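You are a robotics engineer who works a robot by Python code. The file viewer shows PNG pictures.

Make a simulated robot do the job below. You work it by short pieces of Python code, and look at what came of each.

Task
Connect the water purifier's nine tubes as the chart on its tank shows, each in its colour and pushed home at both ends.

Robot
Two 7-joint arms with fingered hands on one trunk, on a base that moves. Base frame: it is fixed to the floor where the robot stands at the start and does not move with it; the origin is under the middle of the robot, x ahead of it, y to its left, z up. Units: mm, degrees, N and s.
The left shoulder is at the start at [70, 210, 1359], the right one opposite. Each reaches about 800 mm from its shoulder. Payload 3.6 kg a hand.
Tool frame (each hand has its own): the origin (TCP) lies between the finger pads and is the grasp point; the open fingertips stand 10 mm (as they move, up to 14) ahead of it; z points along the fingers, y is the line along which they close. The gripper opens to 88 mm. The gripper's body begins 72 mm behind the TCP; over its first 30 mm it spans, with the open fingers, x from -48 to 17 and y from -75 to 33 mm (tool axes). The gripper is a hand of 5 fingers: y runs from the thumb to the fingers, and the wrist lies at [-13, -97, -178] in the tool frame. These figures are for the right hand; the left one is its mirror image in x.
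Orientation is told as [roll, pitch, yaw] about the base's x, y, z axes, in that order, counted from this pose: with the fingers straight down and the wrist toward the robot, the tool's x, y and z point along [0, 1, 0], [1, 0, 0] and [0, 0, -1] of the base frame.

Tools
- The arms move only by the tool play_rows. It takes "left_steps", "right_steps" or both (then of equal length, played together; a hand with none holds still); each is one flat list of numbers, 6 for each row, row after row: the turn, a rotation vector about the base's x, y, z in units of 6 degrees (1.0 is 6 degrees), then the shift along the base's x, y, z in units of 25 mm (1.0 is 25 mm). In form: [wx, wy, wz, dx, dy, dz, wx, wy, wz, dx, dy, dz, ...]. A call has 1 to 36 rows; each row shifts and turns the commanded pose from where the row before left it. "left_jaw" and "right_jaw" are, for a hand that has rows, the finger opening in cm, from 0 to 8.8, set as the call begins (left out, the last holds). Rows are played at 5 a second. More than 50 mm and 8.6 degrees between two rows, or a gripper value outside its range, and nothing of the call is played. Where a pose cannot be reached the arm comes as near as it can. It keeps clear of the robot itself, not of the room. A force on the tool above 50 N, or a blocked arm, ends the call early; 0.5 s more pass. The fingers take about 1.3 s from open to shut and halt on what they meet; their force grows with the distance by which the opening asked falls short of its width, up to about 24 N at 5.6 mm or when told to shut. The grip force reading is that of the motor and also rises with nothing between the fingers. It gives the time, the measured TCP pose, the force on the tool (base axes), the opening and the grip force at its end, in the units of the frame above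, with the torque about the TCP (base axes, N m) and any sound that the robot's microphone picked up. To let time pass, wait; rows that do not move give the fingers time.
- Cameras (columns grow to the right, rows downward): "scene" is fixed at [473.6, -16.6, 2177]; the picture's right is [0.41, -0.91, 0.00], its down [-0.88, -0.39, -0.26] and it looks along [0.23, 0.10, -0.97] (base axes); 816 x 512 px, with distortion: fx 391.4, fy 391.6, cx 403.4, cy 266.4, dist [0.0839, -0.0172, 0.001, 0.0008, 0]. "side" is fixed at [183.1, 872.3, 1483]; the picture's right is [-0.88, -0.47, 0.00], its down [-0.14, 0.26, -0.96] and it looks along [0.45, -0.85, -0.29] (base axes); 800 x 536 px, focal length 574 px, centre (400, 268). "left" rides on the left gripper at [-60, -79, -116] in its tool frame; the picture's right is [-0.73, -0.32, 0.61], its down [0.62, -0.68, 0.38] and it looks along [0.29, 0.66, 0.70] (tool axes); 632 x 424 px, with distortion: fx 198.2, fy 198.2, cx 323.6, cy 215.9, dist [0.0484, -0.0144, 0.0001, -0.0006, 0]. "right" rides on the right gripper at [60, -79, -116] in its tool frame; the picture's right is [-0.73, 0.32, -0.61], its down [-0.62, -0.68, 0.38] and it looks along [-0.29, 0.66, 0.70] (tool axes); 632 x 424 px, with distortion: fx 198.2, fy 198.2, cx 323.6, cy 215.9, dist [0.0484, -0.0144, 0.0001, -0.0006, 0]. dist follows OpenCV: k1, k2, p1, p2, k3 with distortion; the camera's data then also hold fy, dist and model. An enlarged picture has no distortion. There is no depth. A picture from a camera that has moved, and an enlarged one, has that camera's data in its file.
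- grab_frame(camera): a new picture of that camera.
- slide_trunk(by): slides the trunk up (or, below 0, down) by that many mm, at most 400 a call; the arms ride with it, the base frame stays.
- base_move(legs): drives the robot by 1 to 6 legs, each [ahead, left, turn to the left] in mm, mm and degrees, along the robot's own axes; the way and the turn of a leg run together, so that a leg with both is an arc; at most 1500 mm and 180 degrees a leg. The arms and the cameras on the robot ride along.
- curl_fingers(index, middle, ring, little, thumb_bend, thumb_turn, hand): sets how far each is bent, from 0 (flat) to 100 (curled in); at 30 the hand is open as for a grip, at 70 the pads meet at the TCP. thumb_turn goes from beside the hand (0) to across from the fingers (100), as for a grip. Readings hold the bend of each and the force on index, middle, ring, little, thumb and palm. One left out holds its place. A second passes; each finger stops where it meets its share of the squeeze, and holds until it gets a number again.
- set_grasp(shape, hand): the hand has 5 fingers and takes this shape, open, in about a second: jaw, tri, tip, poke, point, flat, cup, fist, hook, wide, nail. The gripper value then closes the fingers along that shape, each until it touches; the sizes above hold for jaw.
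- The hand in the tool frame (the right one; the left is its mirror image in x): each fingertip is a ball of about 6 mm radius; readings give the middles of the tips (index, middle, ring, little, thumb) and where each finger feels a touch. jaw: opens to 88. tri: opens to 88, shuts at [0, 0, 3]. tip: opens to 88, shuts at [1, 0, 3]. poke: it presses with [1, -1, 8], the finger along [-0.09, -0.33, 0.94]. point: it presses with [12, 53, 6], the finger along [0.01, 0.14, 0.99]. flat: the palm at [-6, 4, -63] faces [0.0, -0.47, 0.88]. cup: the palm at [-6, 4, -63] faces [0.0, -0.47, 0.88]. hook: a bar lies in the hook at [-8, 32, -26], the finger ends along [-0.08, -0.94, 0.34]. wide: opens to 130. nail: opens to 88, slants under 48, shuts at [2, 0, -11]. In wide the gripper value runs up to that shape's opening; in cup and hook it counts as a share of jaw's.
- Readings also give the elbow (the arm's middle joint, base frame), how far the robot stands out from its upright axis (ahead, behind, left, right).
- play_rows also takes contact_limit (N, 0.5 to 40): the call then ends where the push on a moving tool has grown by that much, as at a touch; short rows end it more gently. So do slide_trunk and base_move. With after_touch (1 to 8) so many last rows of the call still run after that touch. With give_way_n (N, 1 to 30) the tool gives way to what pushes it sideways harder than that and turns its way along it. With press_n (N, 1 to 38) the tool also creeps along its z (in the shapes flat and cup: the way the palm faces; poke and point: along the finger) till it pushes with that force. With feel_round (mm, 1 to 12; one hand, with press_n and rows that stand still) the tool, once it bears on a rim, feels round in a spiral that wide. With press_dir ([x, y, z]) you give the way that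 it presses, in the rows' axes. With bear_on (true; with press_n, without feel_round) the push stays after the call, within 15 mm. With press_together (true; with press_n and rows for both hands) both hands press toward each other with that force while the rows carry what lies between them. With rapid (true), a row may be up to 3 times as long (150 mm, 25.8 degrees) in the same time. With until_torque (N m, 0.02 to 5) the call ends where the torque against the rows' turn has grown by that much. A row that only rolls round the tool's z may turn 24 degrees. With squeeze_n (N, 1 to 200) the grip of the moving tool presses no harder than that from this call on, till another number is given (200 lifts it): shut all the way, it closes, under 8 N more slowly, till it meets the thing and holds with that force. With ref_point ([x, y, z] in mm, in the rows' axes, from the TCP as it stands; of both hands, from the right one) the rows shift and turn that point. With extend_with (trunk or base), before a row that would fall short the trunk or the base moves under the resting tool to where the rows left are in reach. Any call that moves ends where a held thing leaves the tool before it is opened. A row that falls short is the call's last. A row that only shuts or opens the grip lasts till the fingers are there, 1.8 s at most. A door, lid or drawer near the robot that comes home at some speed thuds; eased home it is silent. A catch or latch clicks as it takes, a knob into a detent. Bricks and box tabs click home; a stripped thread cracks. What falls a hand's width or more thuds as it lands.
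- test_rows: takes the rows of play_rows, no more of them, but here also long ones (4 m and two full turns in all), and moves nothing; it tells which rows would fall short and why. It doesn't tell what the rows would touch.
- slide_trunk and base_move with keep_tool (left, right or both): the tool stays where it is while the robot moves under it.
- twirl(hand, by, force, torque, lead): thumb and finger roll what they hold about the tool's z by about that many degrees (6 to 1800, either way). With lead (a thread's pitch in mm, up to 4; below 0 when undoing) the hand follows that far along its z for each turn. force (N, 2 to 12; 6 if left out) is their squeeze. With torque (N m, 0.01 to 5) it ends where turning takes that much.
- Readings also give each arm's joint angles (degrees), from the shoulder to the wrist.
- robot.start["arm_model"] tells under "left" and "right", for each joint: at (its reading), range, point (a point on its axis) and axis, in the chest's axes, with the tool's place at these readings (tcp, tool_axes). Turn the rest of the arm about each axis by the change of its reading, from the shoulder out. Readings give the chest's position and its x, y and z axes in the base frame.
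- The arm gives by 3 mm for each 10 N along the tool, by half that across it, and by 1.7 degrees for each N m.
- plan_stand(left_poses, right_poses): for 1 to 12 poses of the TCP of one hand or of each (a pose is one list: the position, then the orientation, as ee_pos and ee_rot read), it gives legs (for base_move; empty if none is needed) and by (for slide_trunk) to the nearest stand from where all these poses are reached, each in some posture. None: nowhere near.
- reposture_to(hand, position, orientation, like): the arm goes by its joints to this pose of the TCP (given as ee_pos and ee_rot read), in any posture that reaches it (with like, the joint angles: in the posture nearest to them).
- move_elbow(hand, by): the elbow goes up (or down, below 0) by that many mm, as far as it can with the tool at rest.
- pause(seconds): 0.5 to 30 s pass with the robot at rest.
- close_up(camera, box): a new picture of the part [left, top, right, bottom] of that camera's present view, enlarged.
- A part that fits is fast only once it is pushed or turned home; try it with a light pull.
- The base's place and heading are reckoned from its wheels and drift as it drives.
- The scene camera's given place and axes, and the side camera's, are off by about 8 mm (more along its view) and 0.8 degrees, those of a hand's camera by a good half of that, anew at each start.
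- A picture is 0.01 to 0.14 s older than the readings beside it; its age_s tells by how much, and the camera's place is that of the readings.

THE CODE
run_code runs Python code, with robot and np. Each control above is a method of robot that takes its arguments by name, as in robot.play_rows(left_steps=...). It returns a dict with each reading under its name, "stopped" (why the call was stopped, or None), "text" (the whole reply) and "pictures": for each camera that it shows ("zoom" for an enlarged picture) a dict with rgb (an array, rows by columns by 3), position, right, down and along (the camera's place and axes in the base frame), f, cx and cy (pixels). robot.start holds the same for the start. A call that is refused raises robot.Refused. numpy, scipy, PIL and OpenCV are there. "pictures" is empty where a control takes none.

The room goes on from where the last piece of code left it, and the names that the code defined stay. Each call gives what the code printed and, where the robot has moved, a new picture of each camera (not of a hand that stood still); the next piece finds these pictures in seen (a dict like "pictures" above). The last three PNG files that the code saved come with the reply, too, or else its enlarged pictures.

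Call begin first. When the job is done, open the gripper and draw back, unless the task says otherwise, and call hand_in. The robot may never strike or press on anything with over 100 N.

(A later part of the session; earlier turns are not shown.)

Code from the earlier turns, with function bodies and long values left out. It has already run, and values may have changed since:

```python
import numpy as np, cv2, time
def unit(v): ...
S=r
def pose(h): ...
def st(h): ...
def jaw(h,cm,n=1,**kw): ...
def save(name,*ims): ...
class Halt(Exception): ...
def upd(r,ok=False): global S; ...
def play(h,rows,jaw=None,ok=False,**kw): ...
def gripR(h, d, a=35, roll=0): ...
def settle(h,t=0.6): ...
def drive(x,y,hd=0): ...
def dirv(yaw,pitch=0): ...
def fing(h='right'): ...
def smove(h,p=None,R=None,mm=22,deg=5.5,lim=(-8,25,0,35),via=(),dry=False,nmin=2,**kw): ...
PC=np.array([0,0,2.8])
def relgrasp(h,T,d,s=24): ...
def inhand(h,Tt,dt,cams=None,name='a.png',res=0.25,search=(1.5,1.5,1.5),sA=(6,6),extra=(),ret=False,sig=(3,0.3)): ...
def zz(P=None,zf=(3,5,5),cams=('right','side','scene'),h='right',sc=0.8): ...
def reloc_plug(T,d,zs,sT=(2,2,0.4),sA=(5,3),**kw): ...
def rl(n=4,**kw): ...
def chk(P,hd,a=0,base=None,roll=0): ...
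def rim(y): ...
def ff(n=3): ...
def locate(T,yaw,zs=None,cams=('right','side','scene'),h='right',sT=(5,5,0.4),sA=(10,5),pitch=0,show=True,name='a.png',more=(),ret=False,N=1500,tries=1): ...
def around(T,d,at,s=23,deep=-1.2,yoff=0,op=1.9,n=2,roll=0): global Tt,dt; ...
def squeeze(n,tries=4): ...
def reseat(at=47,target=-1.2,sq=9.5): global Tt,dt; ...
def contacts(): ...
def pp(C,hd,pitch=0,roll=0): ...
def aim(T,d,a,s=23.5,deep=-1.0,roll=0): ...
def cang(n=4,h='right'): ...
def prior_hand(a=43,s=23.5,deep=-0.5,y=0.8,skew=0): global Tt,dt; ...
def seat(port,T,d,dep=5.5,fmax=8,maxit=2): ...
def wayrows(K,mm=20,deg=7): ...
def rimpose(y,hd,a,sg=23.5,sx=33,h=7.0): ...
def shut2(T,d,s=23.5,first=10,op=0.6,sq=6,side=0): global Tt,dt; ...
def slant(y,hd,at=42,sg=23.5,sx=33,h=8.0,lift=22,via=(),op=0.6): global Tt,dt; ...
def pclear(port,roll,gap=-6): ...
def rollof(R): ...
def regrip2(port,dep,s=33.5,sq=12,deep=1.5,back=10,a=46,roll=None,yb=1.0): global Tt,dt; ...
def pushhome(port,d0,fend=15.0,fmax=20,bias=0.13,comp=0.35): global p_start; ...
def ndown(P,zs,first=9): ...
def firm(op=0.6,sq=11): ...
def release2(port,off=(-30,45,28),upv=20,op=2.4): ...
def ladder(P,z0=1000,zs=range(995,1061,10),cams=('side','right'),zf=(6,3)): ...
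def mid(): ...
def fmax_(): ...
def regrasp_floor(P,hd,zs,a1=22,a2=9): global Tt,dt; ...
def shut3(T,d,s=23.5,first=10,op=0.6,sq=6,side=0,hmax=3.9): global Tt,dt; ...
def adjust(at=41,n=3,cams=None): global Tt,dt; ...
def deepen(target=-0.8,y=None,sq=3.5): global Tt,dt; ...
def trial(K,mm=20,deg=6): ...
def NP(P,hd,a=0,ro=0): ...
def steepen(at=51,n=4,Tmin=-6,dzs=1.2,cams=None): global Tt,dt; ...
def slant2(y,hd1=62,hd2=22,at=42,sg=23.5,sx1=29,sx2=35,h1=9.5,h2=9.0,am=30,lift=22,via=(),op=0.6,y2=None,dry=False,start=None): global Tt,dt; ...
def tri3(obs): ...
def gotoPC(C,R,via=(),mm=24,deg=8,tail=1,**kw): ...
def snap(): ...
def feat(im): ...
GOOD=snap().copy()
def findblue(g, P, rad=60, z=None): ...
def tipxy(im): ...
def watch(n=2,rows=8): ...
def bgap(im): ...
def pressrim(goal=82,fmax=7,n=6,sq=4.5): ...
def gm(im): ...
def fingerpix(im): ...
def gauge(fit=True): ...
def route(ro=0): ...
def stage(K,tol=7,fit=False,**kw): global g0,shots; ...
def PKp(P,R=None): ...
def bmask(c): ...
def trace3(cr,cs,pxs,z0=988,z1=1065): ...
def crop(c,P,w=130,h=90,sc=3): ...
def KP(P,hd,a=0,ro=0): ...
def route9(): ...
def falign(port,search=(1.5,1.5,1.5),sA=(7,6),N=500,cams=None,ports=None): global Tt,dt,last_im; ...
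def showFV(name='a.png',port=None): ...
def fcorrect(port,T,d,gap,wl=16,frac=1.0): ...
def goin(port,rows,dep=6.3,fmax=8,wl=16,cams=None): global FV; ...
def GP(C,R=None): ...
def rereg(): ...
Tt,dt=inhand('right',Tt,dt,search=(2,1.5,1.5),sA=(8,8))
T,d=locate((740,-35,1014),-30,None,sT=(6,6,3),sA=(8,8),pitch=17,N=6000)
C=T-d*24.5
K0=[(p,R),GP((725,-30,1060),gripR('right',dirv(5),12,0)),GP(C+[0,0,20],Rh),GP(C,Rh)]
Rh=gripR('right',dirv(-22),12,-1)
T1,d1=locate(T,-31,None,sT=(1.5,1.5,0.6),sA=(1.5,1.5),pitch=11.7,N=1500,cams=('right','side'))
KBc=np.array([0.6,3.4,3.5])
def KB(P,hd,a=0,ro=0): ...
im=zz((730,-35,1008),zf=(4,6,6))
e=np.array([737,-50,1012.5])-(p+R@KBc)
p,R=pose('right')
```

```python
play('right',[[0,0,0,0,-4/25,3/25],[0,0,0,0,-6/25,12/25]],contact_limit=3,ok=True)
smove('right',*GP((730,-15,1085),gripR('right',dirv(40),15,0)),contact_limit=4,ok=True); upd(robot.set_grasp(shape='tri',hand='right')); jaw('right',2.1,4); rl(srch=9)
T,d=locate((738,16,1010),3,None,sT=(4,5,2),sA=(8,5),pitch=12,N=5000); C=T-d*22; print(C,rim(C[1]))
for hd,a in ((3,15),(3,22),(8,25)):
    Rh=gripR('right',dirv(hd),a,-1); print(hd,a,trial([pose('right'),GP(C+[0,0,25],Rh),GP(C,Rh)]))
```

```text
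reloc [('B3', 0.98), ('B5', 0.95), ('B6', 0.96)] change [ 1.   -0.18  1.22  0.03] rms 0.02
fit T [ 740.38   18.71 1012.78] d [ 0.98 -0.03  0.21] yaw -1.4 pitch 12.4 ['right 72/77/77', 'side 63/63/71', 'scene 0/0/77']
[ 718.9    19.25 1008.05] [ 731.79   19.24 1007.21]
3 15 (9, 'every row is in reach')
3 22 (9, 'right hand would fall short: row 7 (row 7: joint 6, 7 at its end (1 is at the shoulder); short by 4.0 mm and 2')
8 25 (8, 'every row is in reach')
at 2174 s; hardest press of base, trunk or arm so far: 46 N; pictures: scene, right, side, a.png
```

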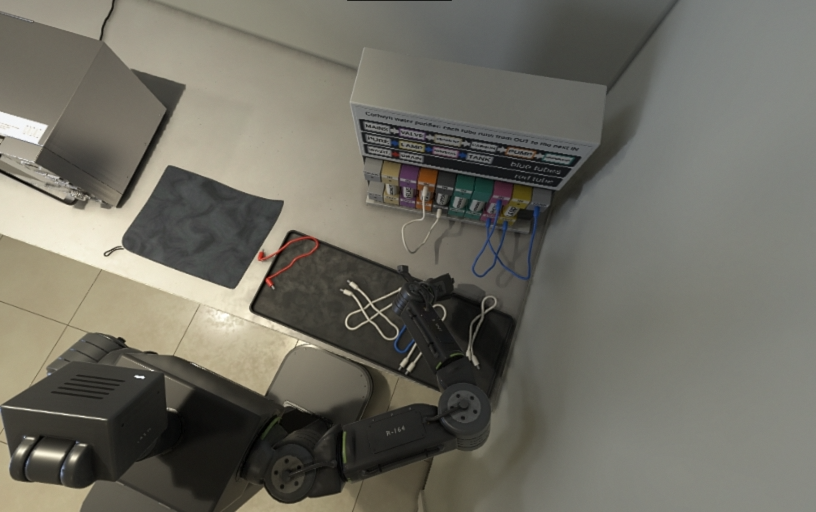

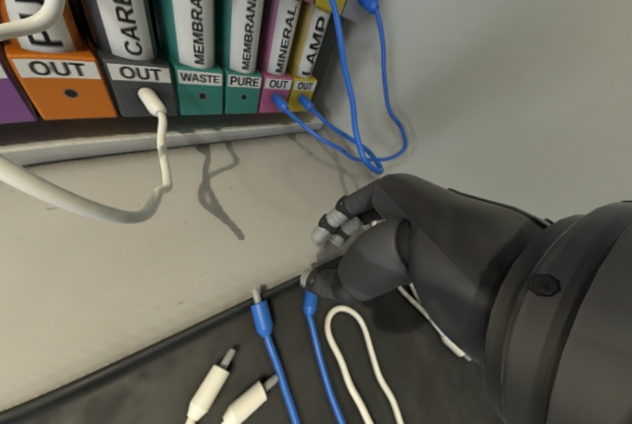

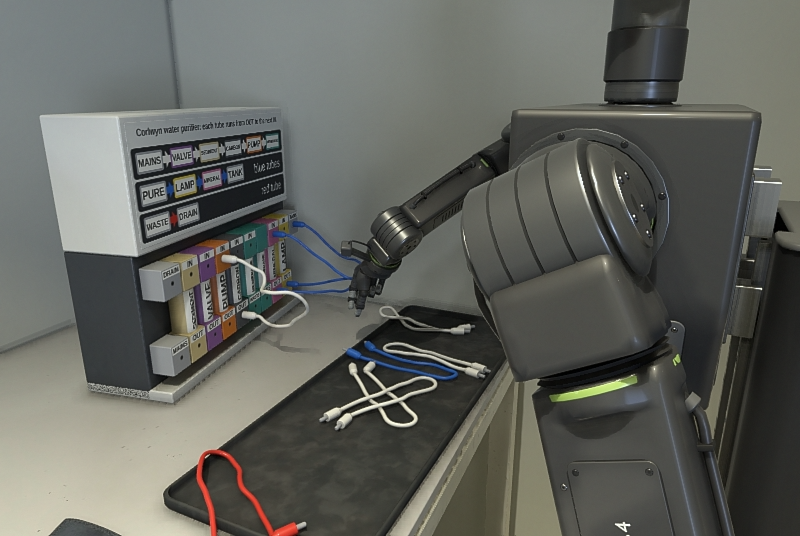

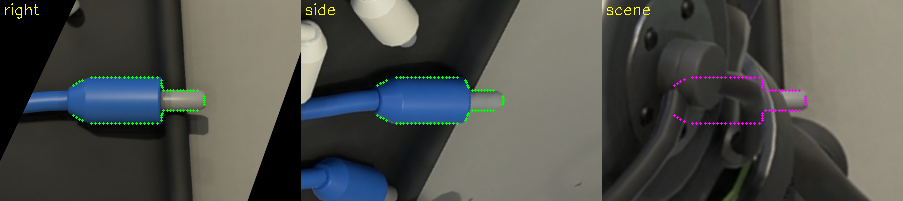

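```python
Rh=gripR('right',dirv(3),17,-1); K0=[pose('right'),GP(C+[0,0,25],Rh),GP(C,Rh)]
for ys,hd in ((22,8),(25,12),(28,16),(35,20)):
    p1,R1,_=rimpose(ys,hd,10,22.5,31,9.4); p2,R2,_=rimpose(ys,hd,46,22.5,31,9.4)
    print(ys,hd,trial(K0+[(p1+[0,0,6],R1),(p1,R1),(p2,R2)],mm=30,deg=6))
smove('right',*GP(C+[0,0,15],Rh),via=[GP(C+[0,0,30],Rh)],contact_limit=4,ok=True); settle('right',0.5); st('right')
T1,d1=locate(T,-1.4,None,sT=(1.5,1.5,0.6),sA=(1.5,1.5),pitch=12.4,N=1500,cams=('right','side')); print(T1-T,relgrasp('right',T1,d1,22))
```

```text
22 8 (18, 'right hand would fall short: row 16, 17 (row 16: joint 6, 7 at its end (1 is at the shoulder); short by 2.0 mm')
25 12 (18, 'right hand would fall short: row 18 (row 18: joint 6, 7 at its end (1 is at the shoulder); short by 3.0 mm and')
28 16 (19, 'every row is in reach')
35 20 (20, 'every row is in reach')
right t 2178.4 p [716.9, 19.5, 1026.2] rot [17.2, -1.1, -87.1] F [0.3, 0.8, 0.2] M [0.0, 0.02, 0.0] open 20.2 grip 0.1 
   q [90.6, 33.4, -130.4, 95.9, 54.6, -80.7, 169.7] elbow [520.5, -68.8, 1378.2]
fit T [ 740.43   17.82 1012.3 ] d [ 0.98 -0.03  0.21] yaw -1.9 pitch 12.1 ['right 54/54/77', 'side 43/47/71']
[ 0.05 -0.89 -0.49] [-3.59  0.69 15.49]
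at 2178 s; hardest press of base, trunk or arm so far: 46 N; pictures: scene, right, side, a.png
```

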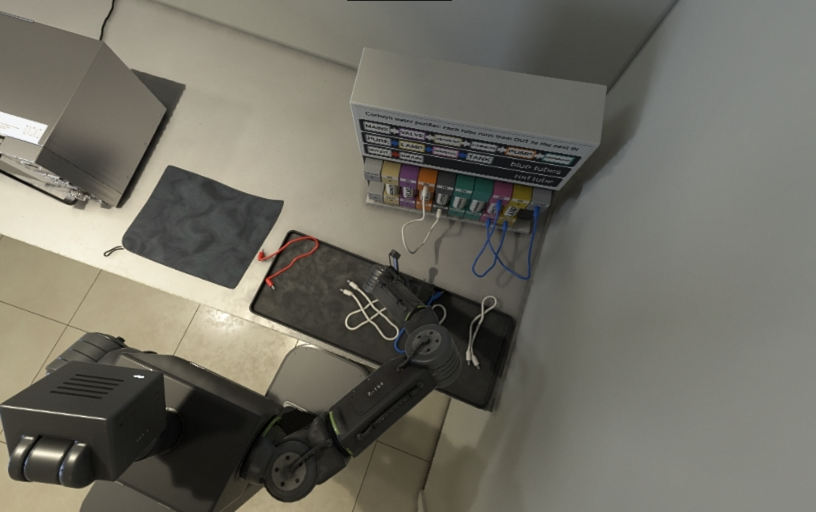

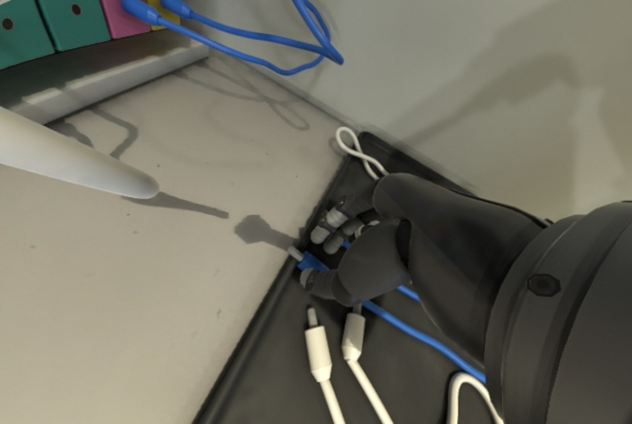

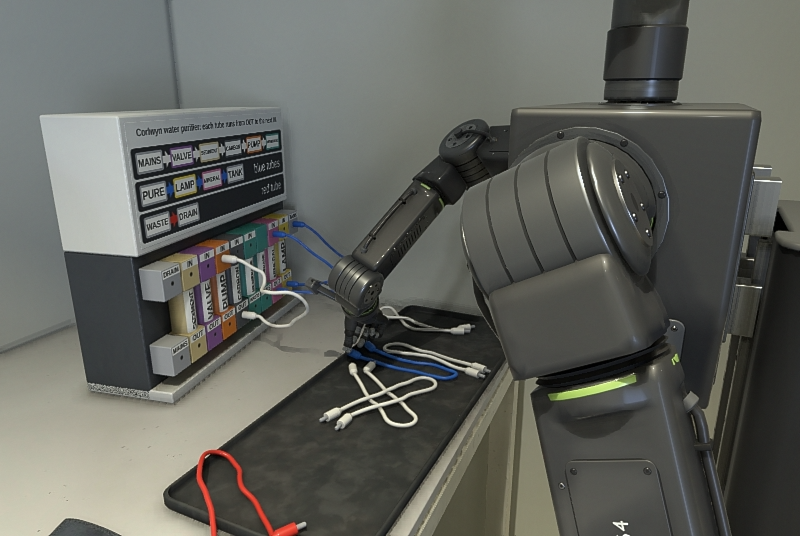

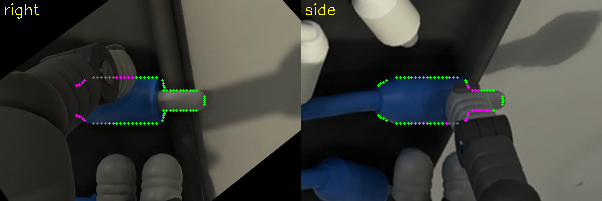

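```python
T,d=T1,d1; p,R=pose('right'); e=(T-d*22)+[0,0,0.3]-(p+R@PC)
play('right',[[0,0,0,e[0]/25,e[1]/25,e[2]/3/25],[0,0,0,0,0,e[2]/3/25],[0,0,0,0,0,e[2]/3/25]]+[[0]*6]*3,contact_limit=3,ok=True); print(relgrasp('right',T,d,22),ff())
p,R=pose('right'); e=(T-d*22)+[0,0,0.3]-(p+R@PC)
if np.linalg.norm(e)>0.9 and np.linalg.norm(e)<3: play('right',[[0,0,0,*(e/25)]]+[[0]*6]*2); print(relgrasp('right',T,d,22))
if abs(relgrasp('right',T,d,22)[2])<2.2:
    play('right',[[0]*6]*4,0.6,squeeze_n=6); fing(); prior_hand(6,22,0,0.8)
    slant(28,17,h=1016.0-rim(28)[2],sx=31,sg=22.5,at=46,lift=10)
    r=gauge(False); p,R=pose('right'); print(p+R@PC); save('b.png',r[2],GOOD)
```

```text
>> stopped in row 4 (right hand): the force on the tool changed by as much as was asked; the commanded pose now lies on the row's line, as far along as the tool got
[-1.04 -0.83  4.84] I 0.7 M 0.0 T 0.1 o 20.6
at 2180 s; hardest press of base, trunk or arm so far: 46 N; pictures: scene, right, side
```

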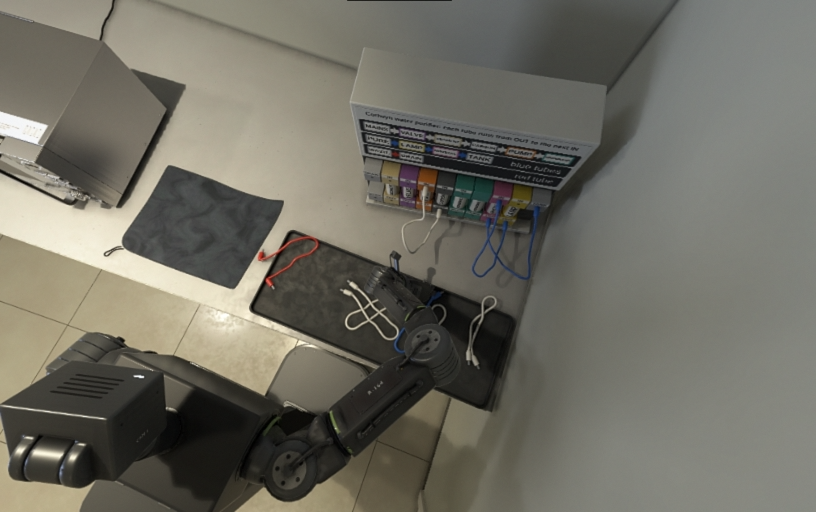

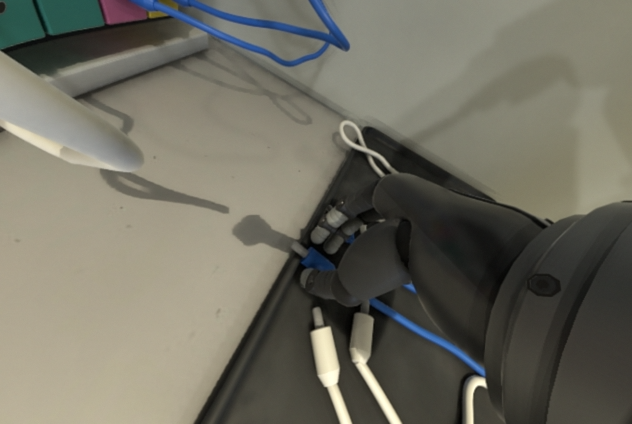

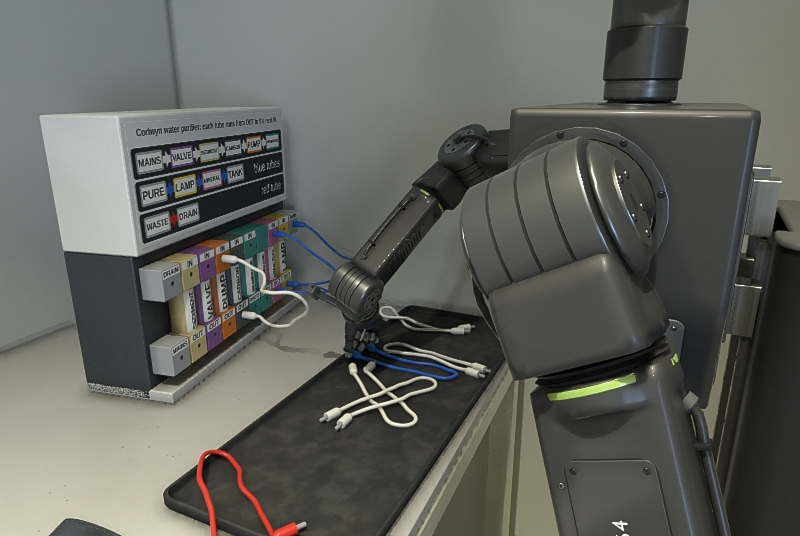

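```python
fing(); p,R=pose('right'); s0=25; e=(T-d*s0)+[0,1.5,0.3]-(p+R@PC)
play('right',[[0,0,0,e[0]/25,e[1]/25,0.5/25],[0]*6,[0,0,0,0,0,(e[2]-0.5)/2/25],[0,0,0,0,0,(e[2]-0.5)/2/25]]+[[0]*6]*3,contact_limit=3,ok=True); print(relgrasp('right',T,d,s0),ff()); fing()
if abs(relgrasp('right',T,d,s0)[2])<2.3:
    play('right',[[0]*6]*4,0.6,squeeze_n=6); fing(); prior_hand(6,s0,0,0.8)
    slant(28,17,h=1016.0-rim(28)[2],sx=32,sg=24.5,at=46,lift=10)
    r=gauge(False); p,R=pose('right'); print(p+R@PC); save('b.png',r[2],GOOD)
```

```text
tips [[7.4, 15.6, 4.4], [-6.5, 16.2, 3.3], [-1.2, -16.8, 3.0]] touch [[8.1, 17.3, 10.2]] f [0.7, 0.0, 0.1, 0.0, 0.1, 0.0] open 20.6 grip 0.1 t 2179.8
[-0.51  2.31  0.8 ] I 0.3 M 0.0 T 0.1 o 20.2
  tips [[7.4, 15.6, 4.4], [-6.5, 16.2, 3.3], [-1.2, -16.8, 3.0]] touch [[11.8, 15.8, 6.5]] f [0.3, 0.0, 0.0, 0.0, 0.1, 0.1] open 20.2 grip 0.0 t 2181.4
  tips [[6.4, 10.0, 4.1], [-7.1, 10.1, 2.3], [-0.2, -11.7, 2.2]] touch [[7.4, 6.1, 2.8], [-6.7, 6.4, 3.0], [-0.5, -8.0, 1.3]] f [2.1, 1.5, 0.1, 0.0, 3.6, 0.0] open 11.0 grip 4.7 t 2182.8
  at rim I 2.4 M 2.9 T 3.7 o 11.1 t 2184.4 [-0.36 -1.5  -0.68]
  turned I 2.8 M 2.9 T 3.2 o 11.2 [-0.5, 0.7, 3.2] [-0.02 -1.1  -0.95]
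  contact angles I -32 M 72 T -18 I 2.7 M 2.8 T 3.1 o 11.1 y [ 10.    8.8 -11.3]
  gauge t2187.2 dI 7.7 dT 165.9 slope 32 row 131 (0.83 0.80) I 2.7 M 2.8 T 3.1 o 11.1 Fz 3.4
[ 738.62   28.98 1015.15]
at 2187 s; hardest press of base, trunk or arm so far: 46 N; pictures: scene, right, side, b.png
```

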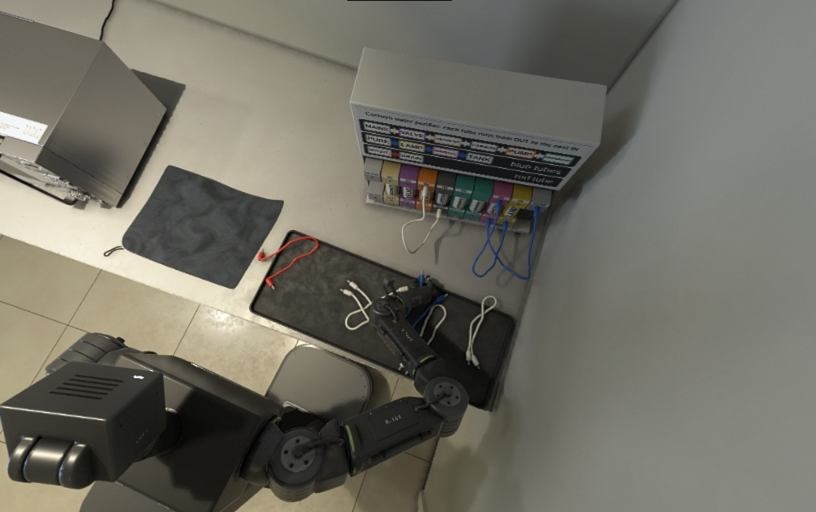

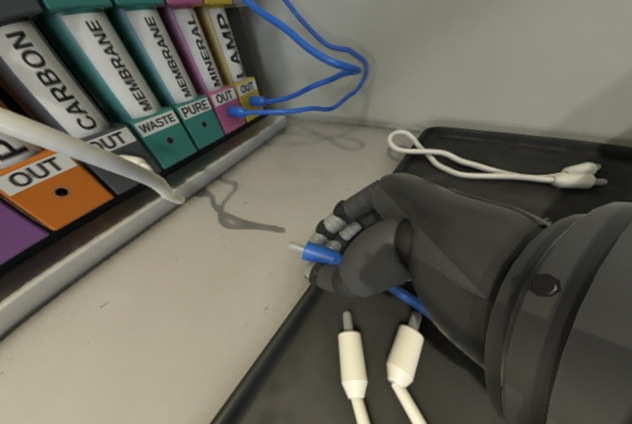

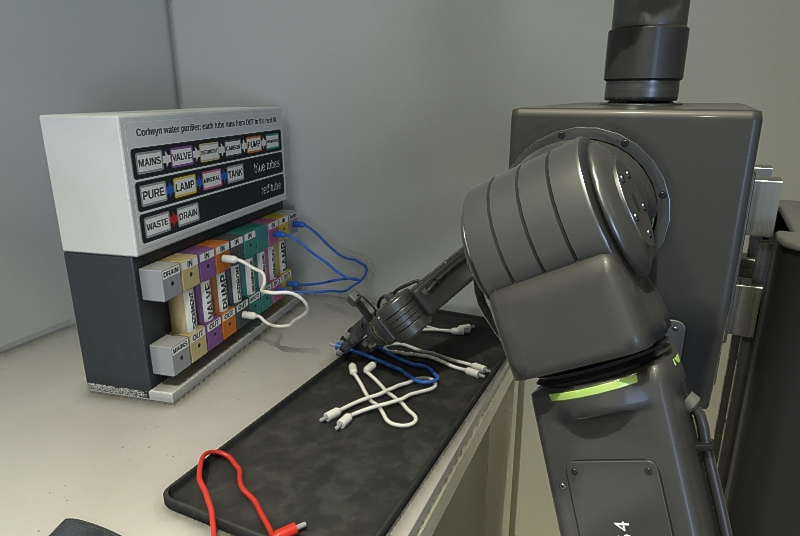

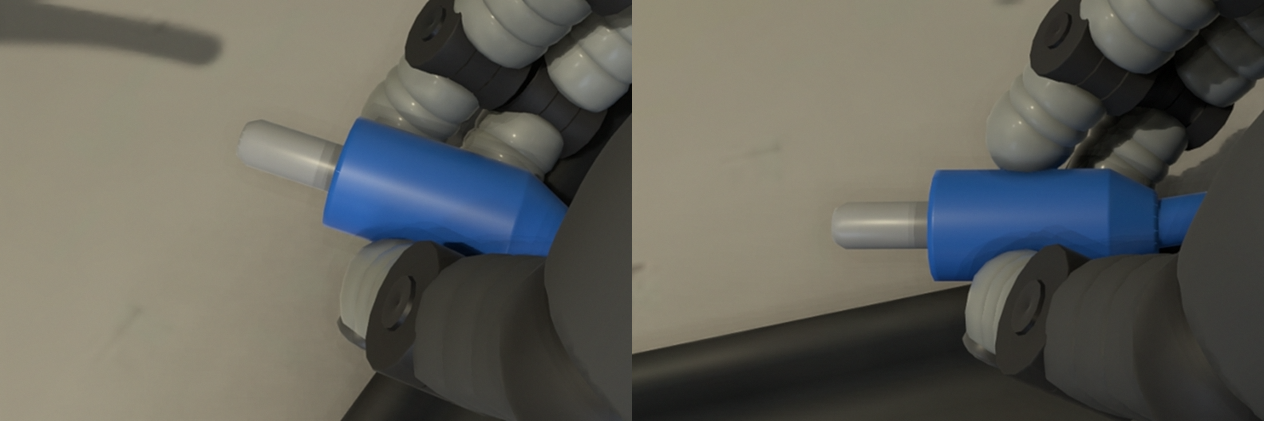

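```python
rl(srch=9); prior_hand(38,23,3,0.5)
Tt,dt=inhand('right',Tt,dt,search=(2,2,1.5),sA=(10,8)); contacts(); p,R=pose('right'); print('world d',R@dt,'T',p+R@Tt, rim(28))
save('b.png',*zz(p+R@PC,zf=(3,6,6)))
```

```text
reloc [('B5', 0.95), ('B6', 0.96)] change [ 0.5  -0.07 -1.47  0.  ] rms 0.00
fit T [ 756.19   27.12 1028.27] d [0.93 0.02 0.38] yaw 1.0 pitch 22.1 ['right 2/8/75', 'side 12/14/73', 'scene 47/50/77']
  in hand: tip [20.74  6.91  5.32] a 22.9 skew 14.7 s 21.2 y 1.5 deep 5.7
  tips: I s12.5 y6.5 up-4.5 r7.9 ang-35 | M s25.7 y8.7 up-7.7 r11.6 ang-42 | R s62.3 y4.3 up37.0 r37.2 ang83 | L s73.0 y7.5 up38.1 r38.9 ang79 | T s24.6 y-12.4 up-5.4 r13.5 ang-24
  touch: s12.0 y3.7 up-1.7 ang-25 | s28.7 y8.1 up-9.6 ang-50 | s22.8 y-7.9 up-3.7 ang-25
world d [0.93 0.02 0.38] T [ 756.19   27.12 1028.27] [ 732.08   27.99 1005.74]
at 2189 s; hardest press of base, trunk or arm so far: 46 N; pictures: a.png, b.png
```

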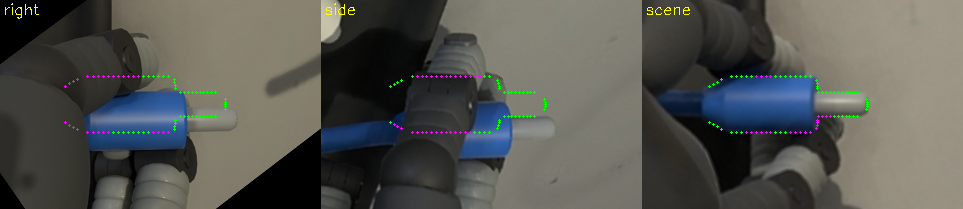

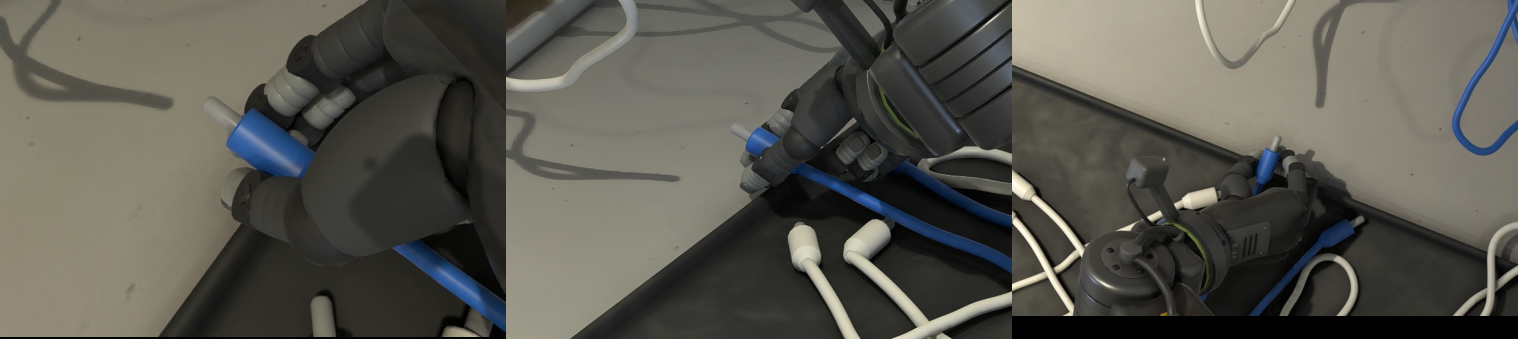

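```python
p,R=pose('right'); u=dirv(8)
play('right',[[0,0,0,*((u*4+[0,0,3])/25)],[0,0,0,*(u*9/25)],[0,0,0,*(u*9/25)],[0,0,0,*((u*6-[0,0,3])/25)],[0,0,0,0,0,-2/25],[0]*6],contact_limit=4,ok=True); print(ff(),pose('right')[0]-p)
jaw('right',2.6,4); play('right',[[0,0,0,0,0,9/25]]*2+[[0]*6]*2,contact_limit=4,ok=True); rl(srch=9)
p,R=pose('right'); save('b.png',*zz((770,30,1012),zf=(3,6,6)))
T,d=locate((785,33,1013),8,None,sT=(6,5,4),sA=(8,8),pitch=3,N=7000); print(T-d*22,rim(30))
```

```text
I 0.5 M 0.0 T 0.6 o 3.9 [29.   3.5 -3.6]
reloc [('B3', 0.97), ('B5', 0.95), ('B6', 0.96)] change [-1.07  0.41  1.74  0.02] rms 0.02
fit T [ 775.92   27.85 1012.79] d [ 1.   -0.07  0.06] yaw -3.9 pitch 3.4 ['right 20/20/73', 'side 41/52/69', 'scene 53/55/75']
[ 754.01   29.34 1011.48] [ 731.04   30.   1007.49]
at 2194 s; hardest press of base, trunk or arm so far: 46 N; pictures: scene, right, side, b.png, a.png
```

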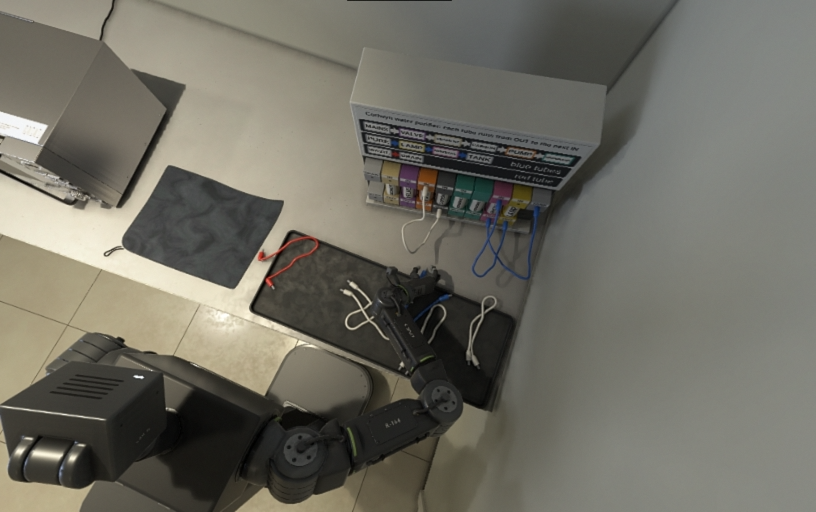

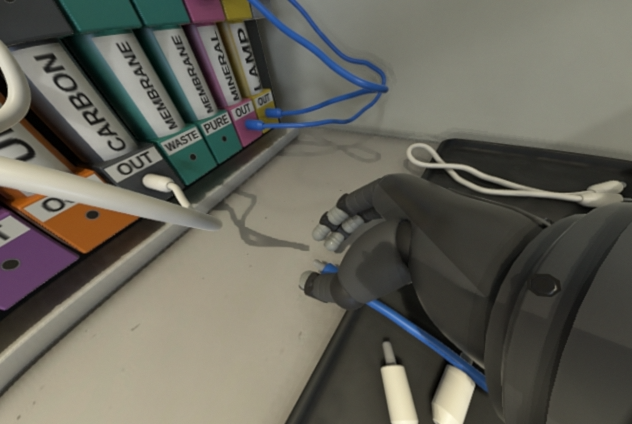

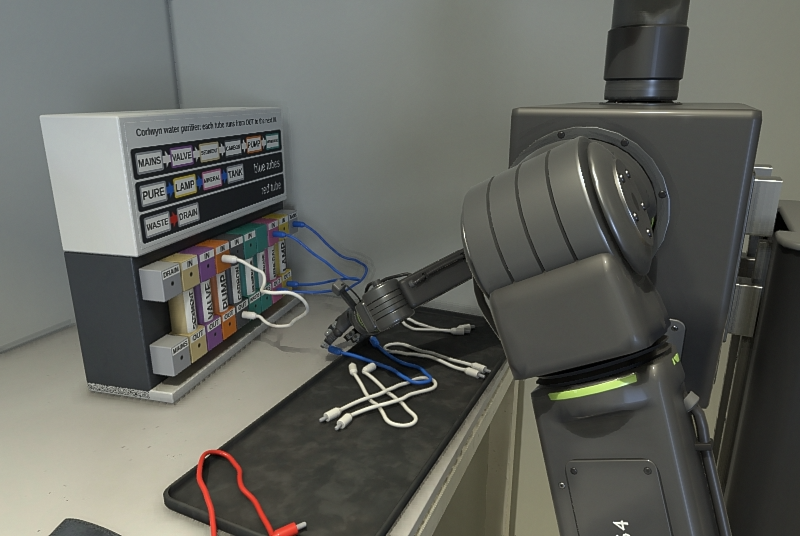

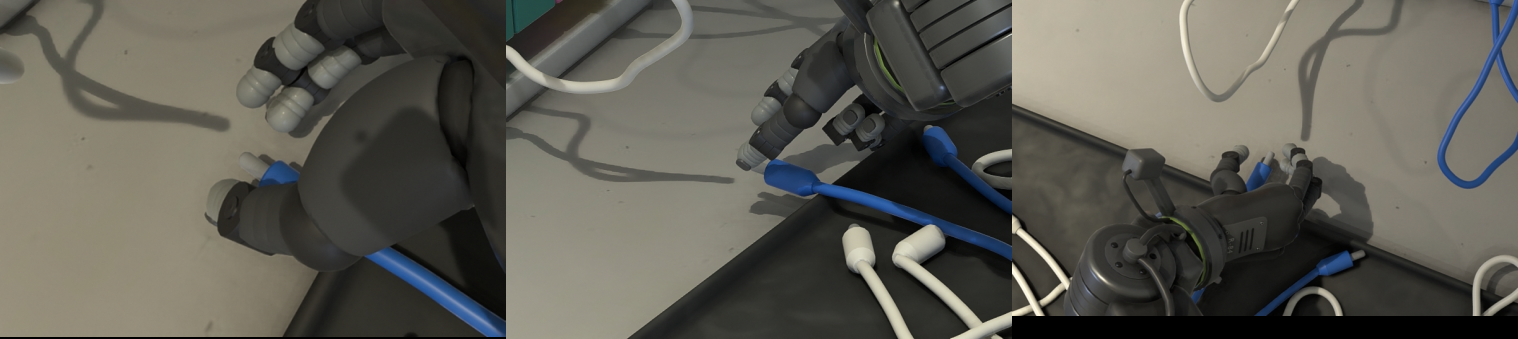

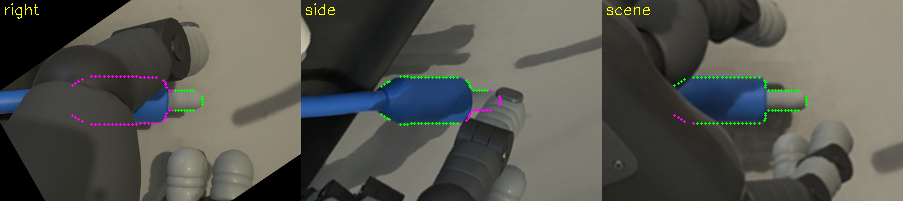

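```python
st('right'); C=T-d*22
for hd,a,ro in ((8,45,0),(3,45,8),(0,45,10),(6,43,8)):
    Rh=gripR('right',dirv(hd),a,ro); print(hd,a,ro,trial([pose('right'),GP(C+[0,0,18],Rh),GP(C,Rh)],mm=8,deg=3))
cz=S['chest position'][2]
for b in ((184,293),(130,293),(184,360),(130,340),(100,293)):
    chk(np.round(C).tolist(),-2,45,base=(*b,-0.8,cz),roll=5)
for b in ((184,293),(184,340),(160,293)): chk((950,-38,1059),12.4,44,base=(*b,-0.8,cz),roll=8)
```

```text
right t 2193.6 p [763.8, 31.2, 1031.6] rot [45.9, 0.0, -73.1] F [0.3, 0.5, -0.2] M [-0.01, -0.01, 0.0] open 26.0 grip 0.0 
   q [49.4, 47.5, -82.9, 99.7, -0.1, -75.8, 161.6] elbow [427.7, -124.2, 1249.9]
8 45 0 (6, 'every row is in reach')
3 45 8 (9, 'every row is in reach')
0 45 10 (10, 'every row is in reach')
6 43 8 (8, 'every row is in reach')
[754.0, 29.0, 1011.0] -2 (184, 293, -0.8, 1397.2) [([87, 27, -139, 93, 36, -75, -153], [532, -42, 1362], 6), ([87, 27, -139, 93, -144, 75, 27], [532, -42, 1362], 6)]
[754.0, 29.0, 1011.0] -2 (130, 293, -0.8, 1397.2) [([86, 22, -138, 79, 40, -68, -161], [486, -20, 1353], 9), ([84, 24, -134, 79, -142, 70, 17], [481, -28, 1345], 11)]
[754.0, 29.0, 1011.0] -2 (184, 360, -0.8, 1397.2) [([84, 39, -134, 93, 27, -72, -161], [497, -32, 1352], 9), ([84, 39, -134, 93, -153, 72, 19], [497, -32, 1352], 9)]
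[754.0, 29.0, 1011.0] -2 (130, 340, -0.8, 1397.2) [([86, 28, -138, 79, 37, -65, -162], [473, -4, 1355], 9), ([82, 32, -130, 79, -147, 68, 13], [463, -18, 1339], 13)]
[754.0, 29.0, 1011.0] -2 (100, 293, -0.8, 1397.2) [([85, 18, -141, 69, 46, -62, -164], [462, 3, 1351], 6), ([82, 21, -133, 69, -139, 66, 12], [456, -11, 1338], 14)]
(950, -38, 1059) 12.4 (184, 293, -0.8, 1397.2) [([55, 9, -12, 30, -16, -43, 108], [517, 34, 1247], 28), ([76, 19, -115, 30, -126, 35, -37], [537, 1, 1311], 28)]
(950, -38, 1059) 12.4 (184, 340, -0.8, 1397.2) [([62, 13, -18, 16, -8, -34, 106], [530, 64, 1280], 14), ([62, 9, 14, 16, 147, 32, -82], [531, 71, 1279], 14)]
(950, -38, 1059) 12.4 (160, 293, -0.8, 1397.2) []
at 2194 s; hardest press of base, trunk or arm so far: 46 N; pictures: scene, side
```

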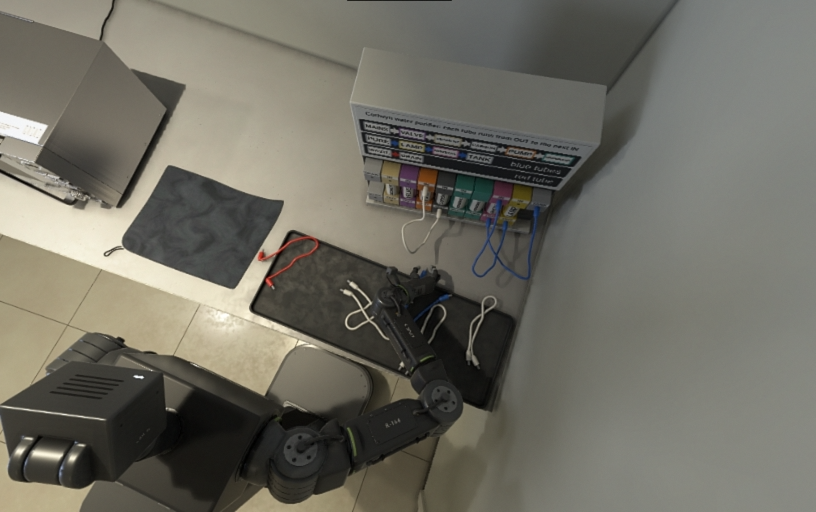

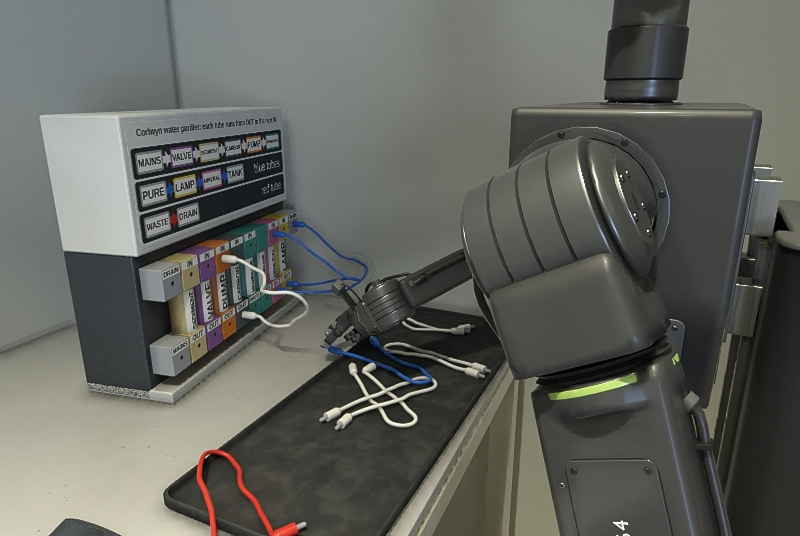

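```python
play('right',[[0,0,0,-10/25,0,5/25]]*2); drive(206,293,-0.8); rereg()
T,d=locate(T,-4,None,sT=(3,3,2),sA=(3,3),pitch=3.4,N=2500); C=T-d*22
for hd,a,ro in ((0,45,8),(3,45,8),(6,45,8),(8,44,8)):
    Rh=gripR('right',dirv(hd),a,ro); t=trial([pose('right'),GP(C+[0,0,18],Rh),GP(C,Rh)],mm=8,deg=3); print(hd,a,ro,t)
    if 'every' in t[1]: break
uo=unit(Rh[:,2]-d*(Rh[:,2]@d))
smove('right',*GP(C-uo*9,Rh),via=[GP(C-uo*20,Rh)],mm=8,deg=3,contact_limit=3,ok=True); settle('right',0.5); st('right'); rl(srch=9)
T,d=reloc_plug(T,d,None,sT=(1.5,1.5,1.5),sA=(2,2)); print(relgrasp('right',T,d,22))
```

```text
base [209.4, 293.0, -0.3]
reloc [('B2', 0.96), ('B5', 0.96), ('B6', 0.96)] change [-0.82 -1.08 -1.44 -0.05] rms 0.00
reloc [('B2', 0.96), ('B5', 0.96)] change [ 0.06  0.01 -0.03 -0.01] rms 0.01
fit T [ 774.82   26.57 1011.07] d [ 0.99 -0.08  0.06] yaw -4.8 pitch 3.2 ['right 0/0/73', 'side 54/69/69', 'scene 45/47/75']
0 45 8 (10, 'every row is in reach')
right t 2199.6 p [749.0, 26.8, 1022.1] rot [45.1, 7.7, -90.0] F [0.3, 0.2, 0.2] M [0.0, -0.02, 0.0] open 26.6 grip 0.1 
   q [6.5, 11.2, -14.6, 102.8, -29.5, -78.3, 123.5] elbow [336.5, 29.3, 1101.0]
reloc [('B5', 0.93), ('B6', 0.95)] change [ 0.23 -0.36  0.7   0.  ] rms 0.01
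fit T [ 775.05   26.24 1012.32] d [ 0.99 -0.08  0.07] yaw -4.5 pitch 3.9 ['right 36/48/73', 'side 31/38/69', 'scene 67/74/75']
[-5.08  0.37  8.14]
at 2200 s; hardest press of base, trunk or arm so far: 46 N; pictures: scene, right, left, side, a.png
```

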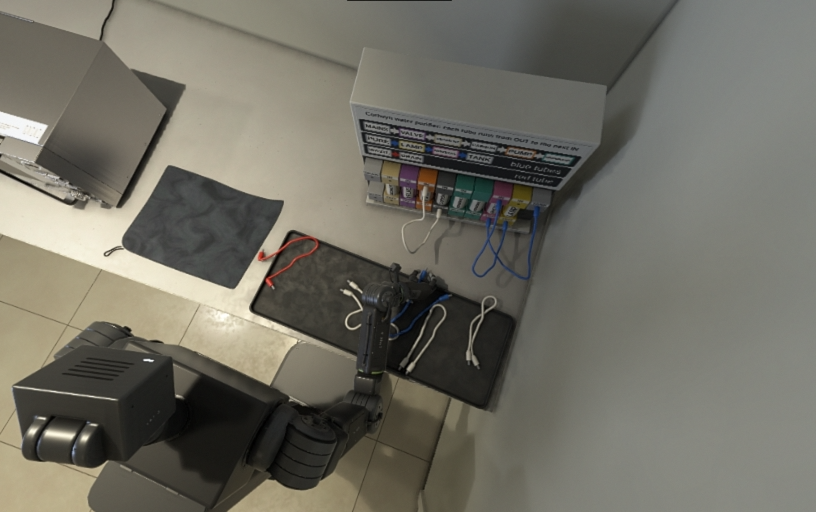

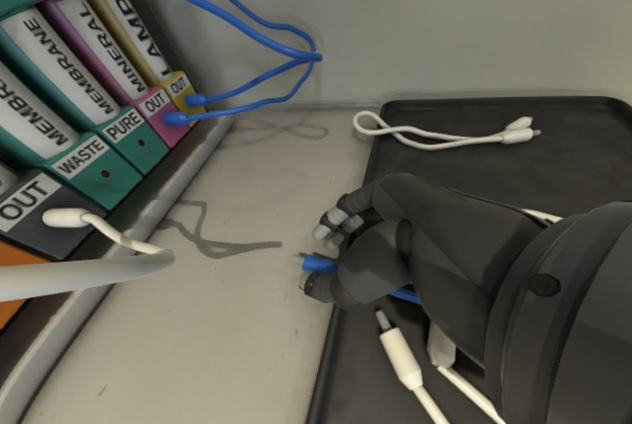

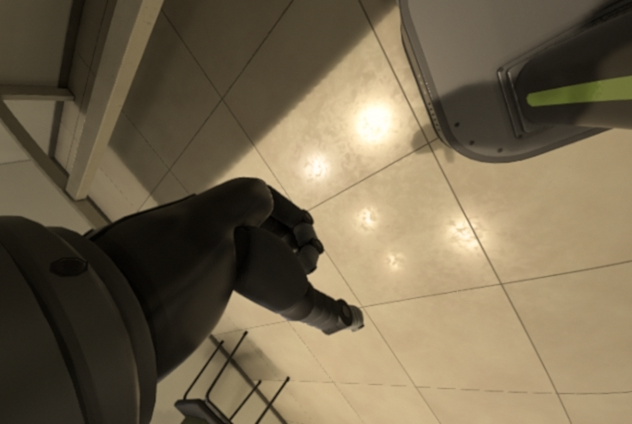

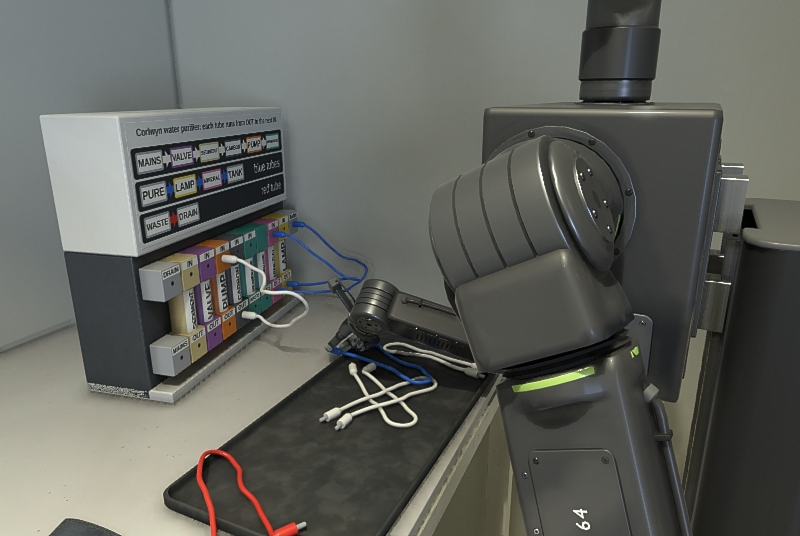

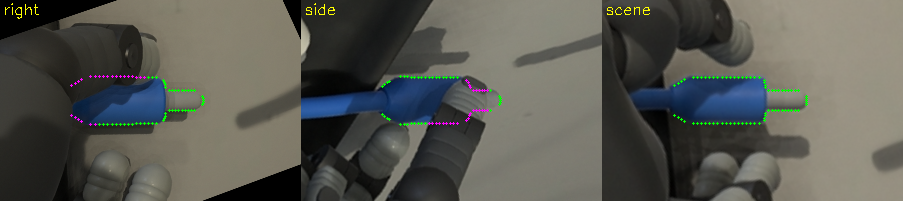

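```python
def direct(T,d,s=22,deep=-0.3,yb=0.8,sq=4.5,lim=3):
    global Tt,dt
    for k in range(3):
        p,R=pose('right'); uo=unit(R[:,2]-d*(R[:,2]@d)); ft=np.array(S['right_fingertips']); yc=((ft[0,1]+ft[1,1])/2+ft[4,1])/2+yb
        e=(T-d*s+uo*deep)-(p+R@(PC+[0,yc,0]))
        if np.linalg.norm(e)<0.7: break
        n=int(np.ceil(np.linalg.norm(e)/4)); r=play('right',[[0,0,0,*(e/n/25)]]*n+[[0]*6]*3,contact_limit=lim,ok=True)
        if r.get('stopped'): break
    print('  rest',R.T@((T-d*s+uo*deep)-(pose('right')[0]+R@(PC+[0,yc,0]))),ff())
    if S.get('stopped'): fing(); raise Halt('touch')
    play('right',[[0]*6]*5,0.6,squeeze_n=sq); p,R=pose('right'); Tt=R.T@(T-p); dt=R.T@d
    Tt,dt=inhand('right',Tt,dt,search=(1.2,1.5,1.2),sA=(5,5)); contacts(); return gauge(False)
r=direct(T,d); save('b.png',r[2],GOOD)
```

```text
rest [-0.33  0.04 -0.01] I 0.0 M 0.9 T 0.0 o 26.6
fit T [ 775.59   24.2  1010.87] d [ 1.   -0.05  0.03] yaw -3.1 pitch 1.5 ['right 7/14/73', 'side 25/26/69', 'scene 43/49/75']
  in hand: tip [15.83  4.37 18.37] a 43.2 skew 2.8 s 22.4 y 3.3 deep -0.5
  tips: I s17.2 y7.9 up4.8 r9.2 ang31 | M s27.5 y8.9 up-4.3 r9.9 ang-26 | R s74.4 y-6.2 up25.1 r25.9 ang76 | L s84.8 y-6.0 up22.9 r23.7 ang75 | T s23.8 y-14.3 up1.1 r14.3 ang4
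  touch: s16.3 y3.1 up4.5 ang55 | s27.2 y4.4 up-3.5 ang-38 | s23.7 y-9.8 up1.3 ang8
  gauge t2202.7 dI 43.0 dT 143.0 slope 28 row 149 (0.73 0.67) I 1.4 M 1.4 T 2.4 o 11.7 Fz -1.0
at 2203 s; hardest press of base, trunk or arm so far: 46 N; pictures: scene, right, side, a.png, b.png
```

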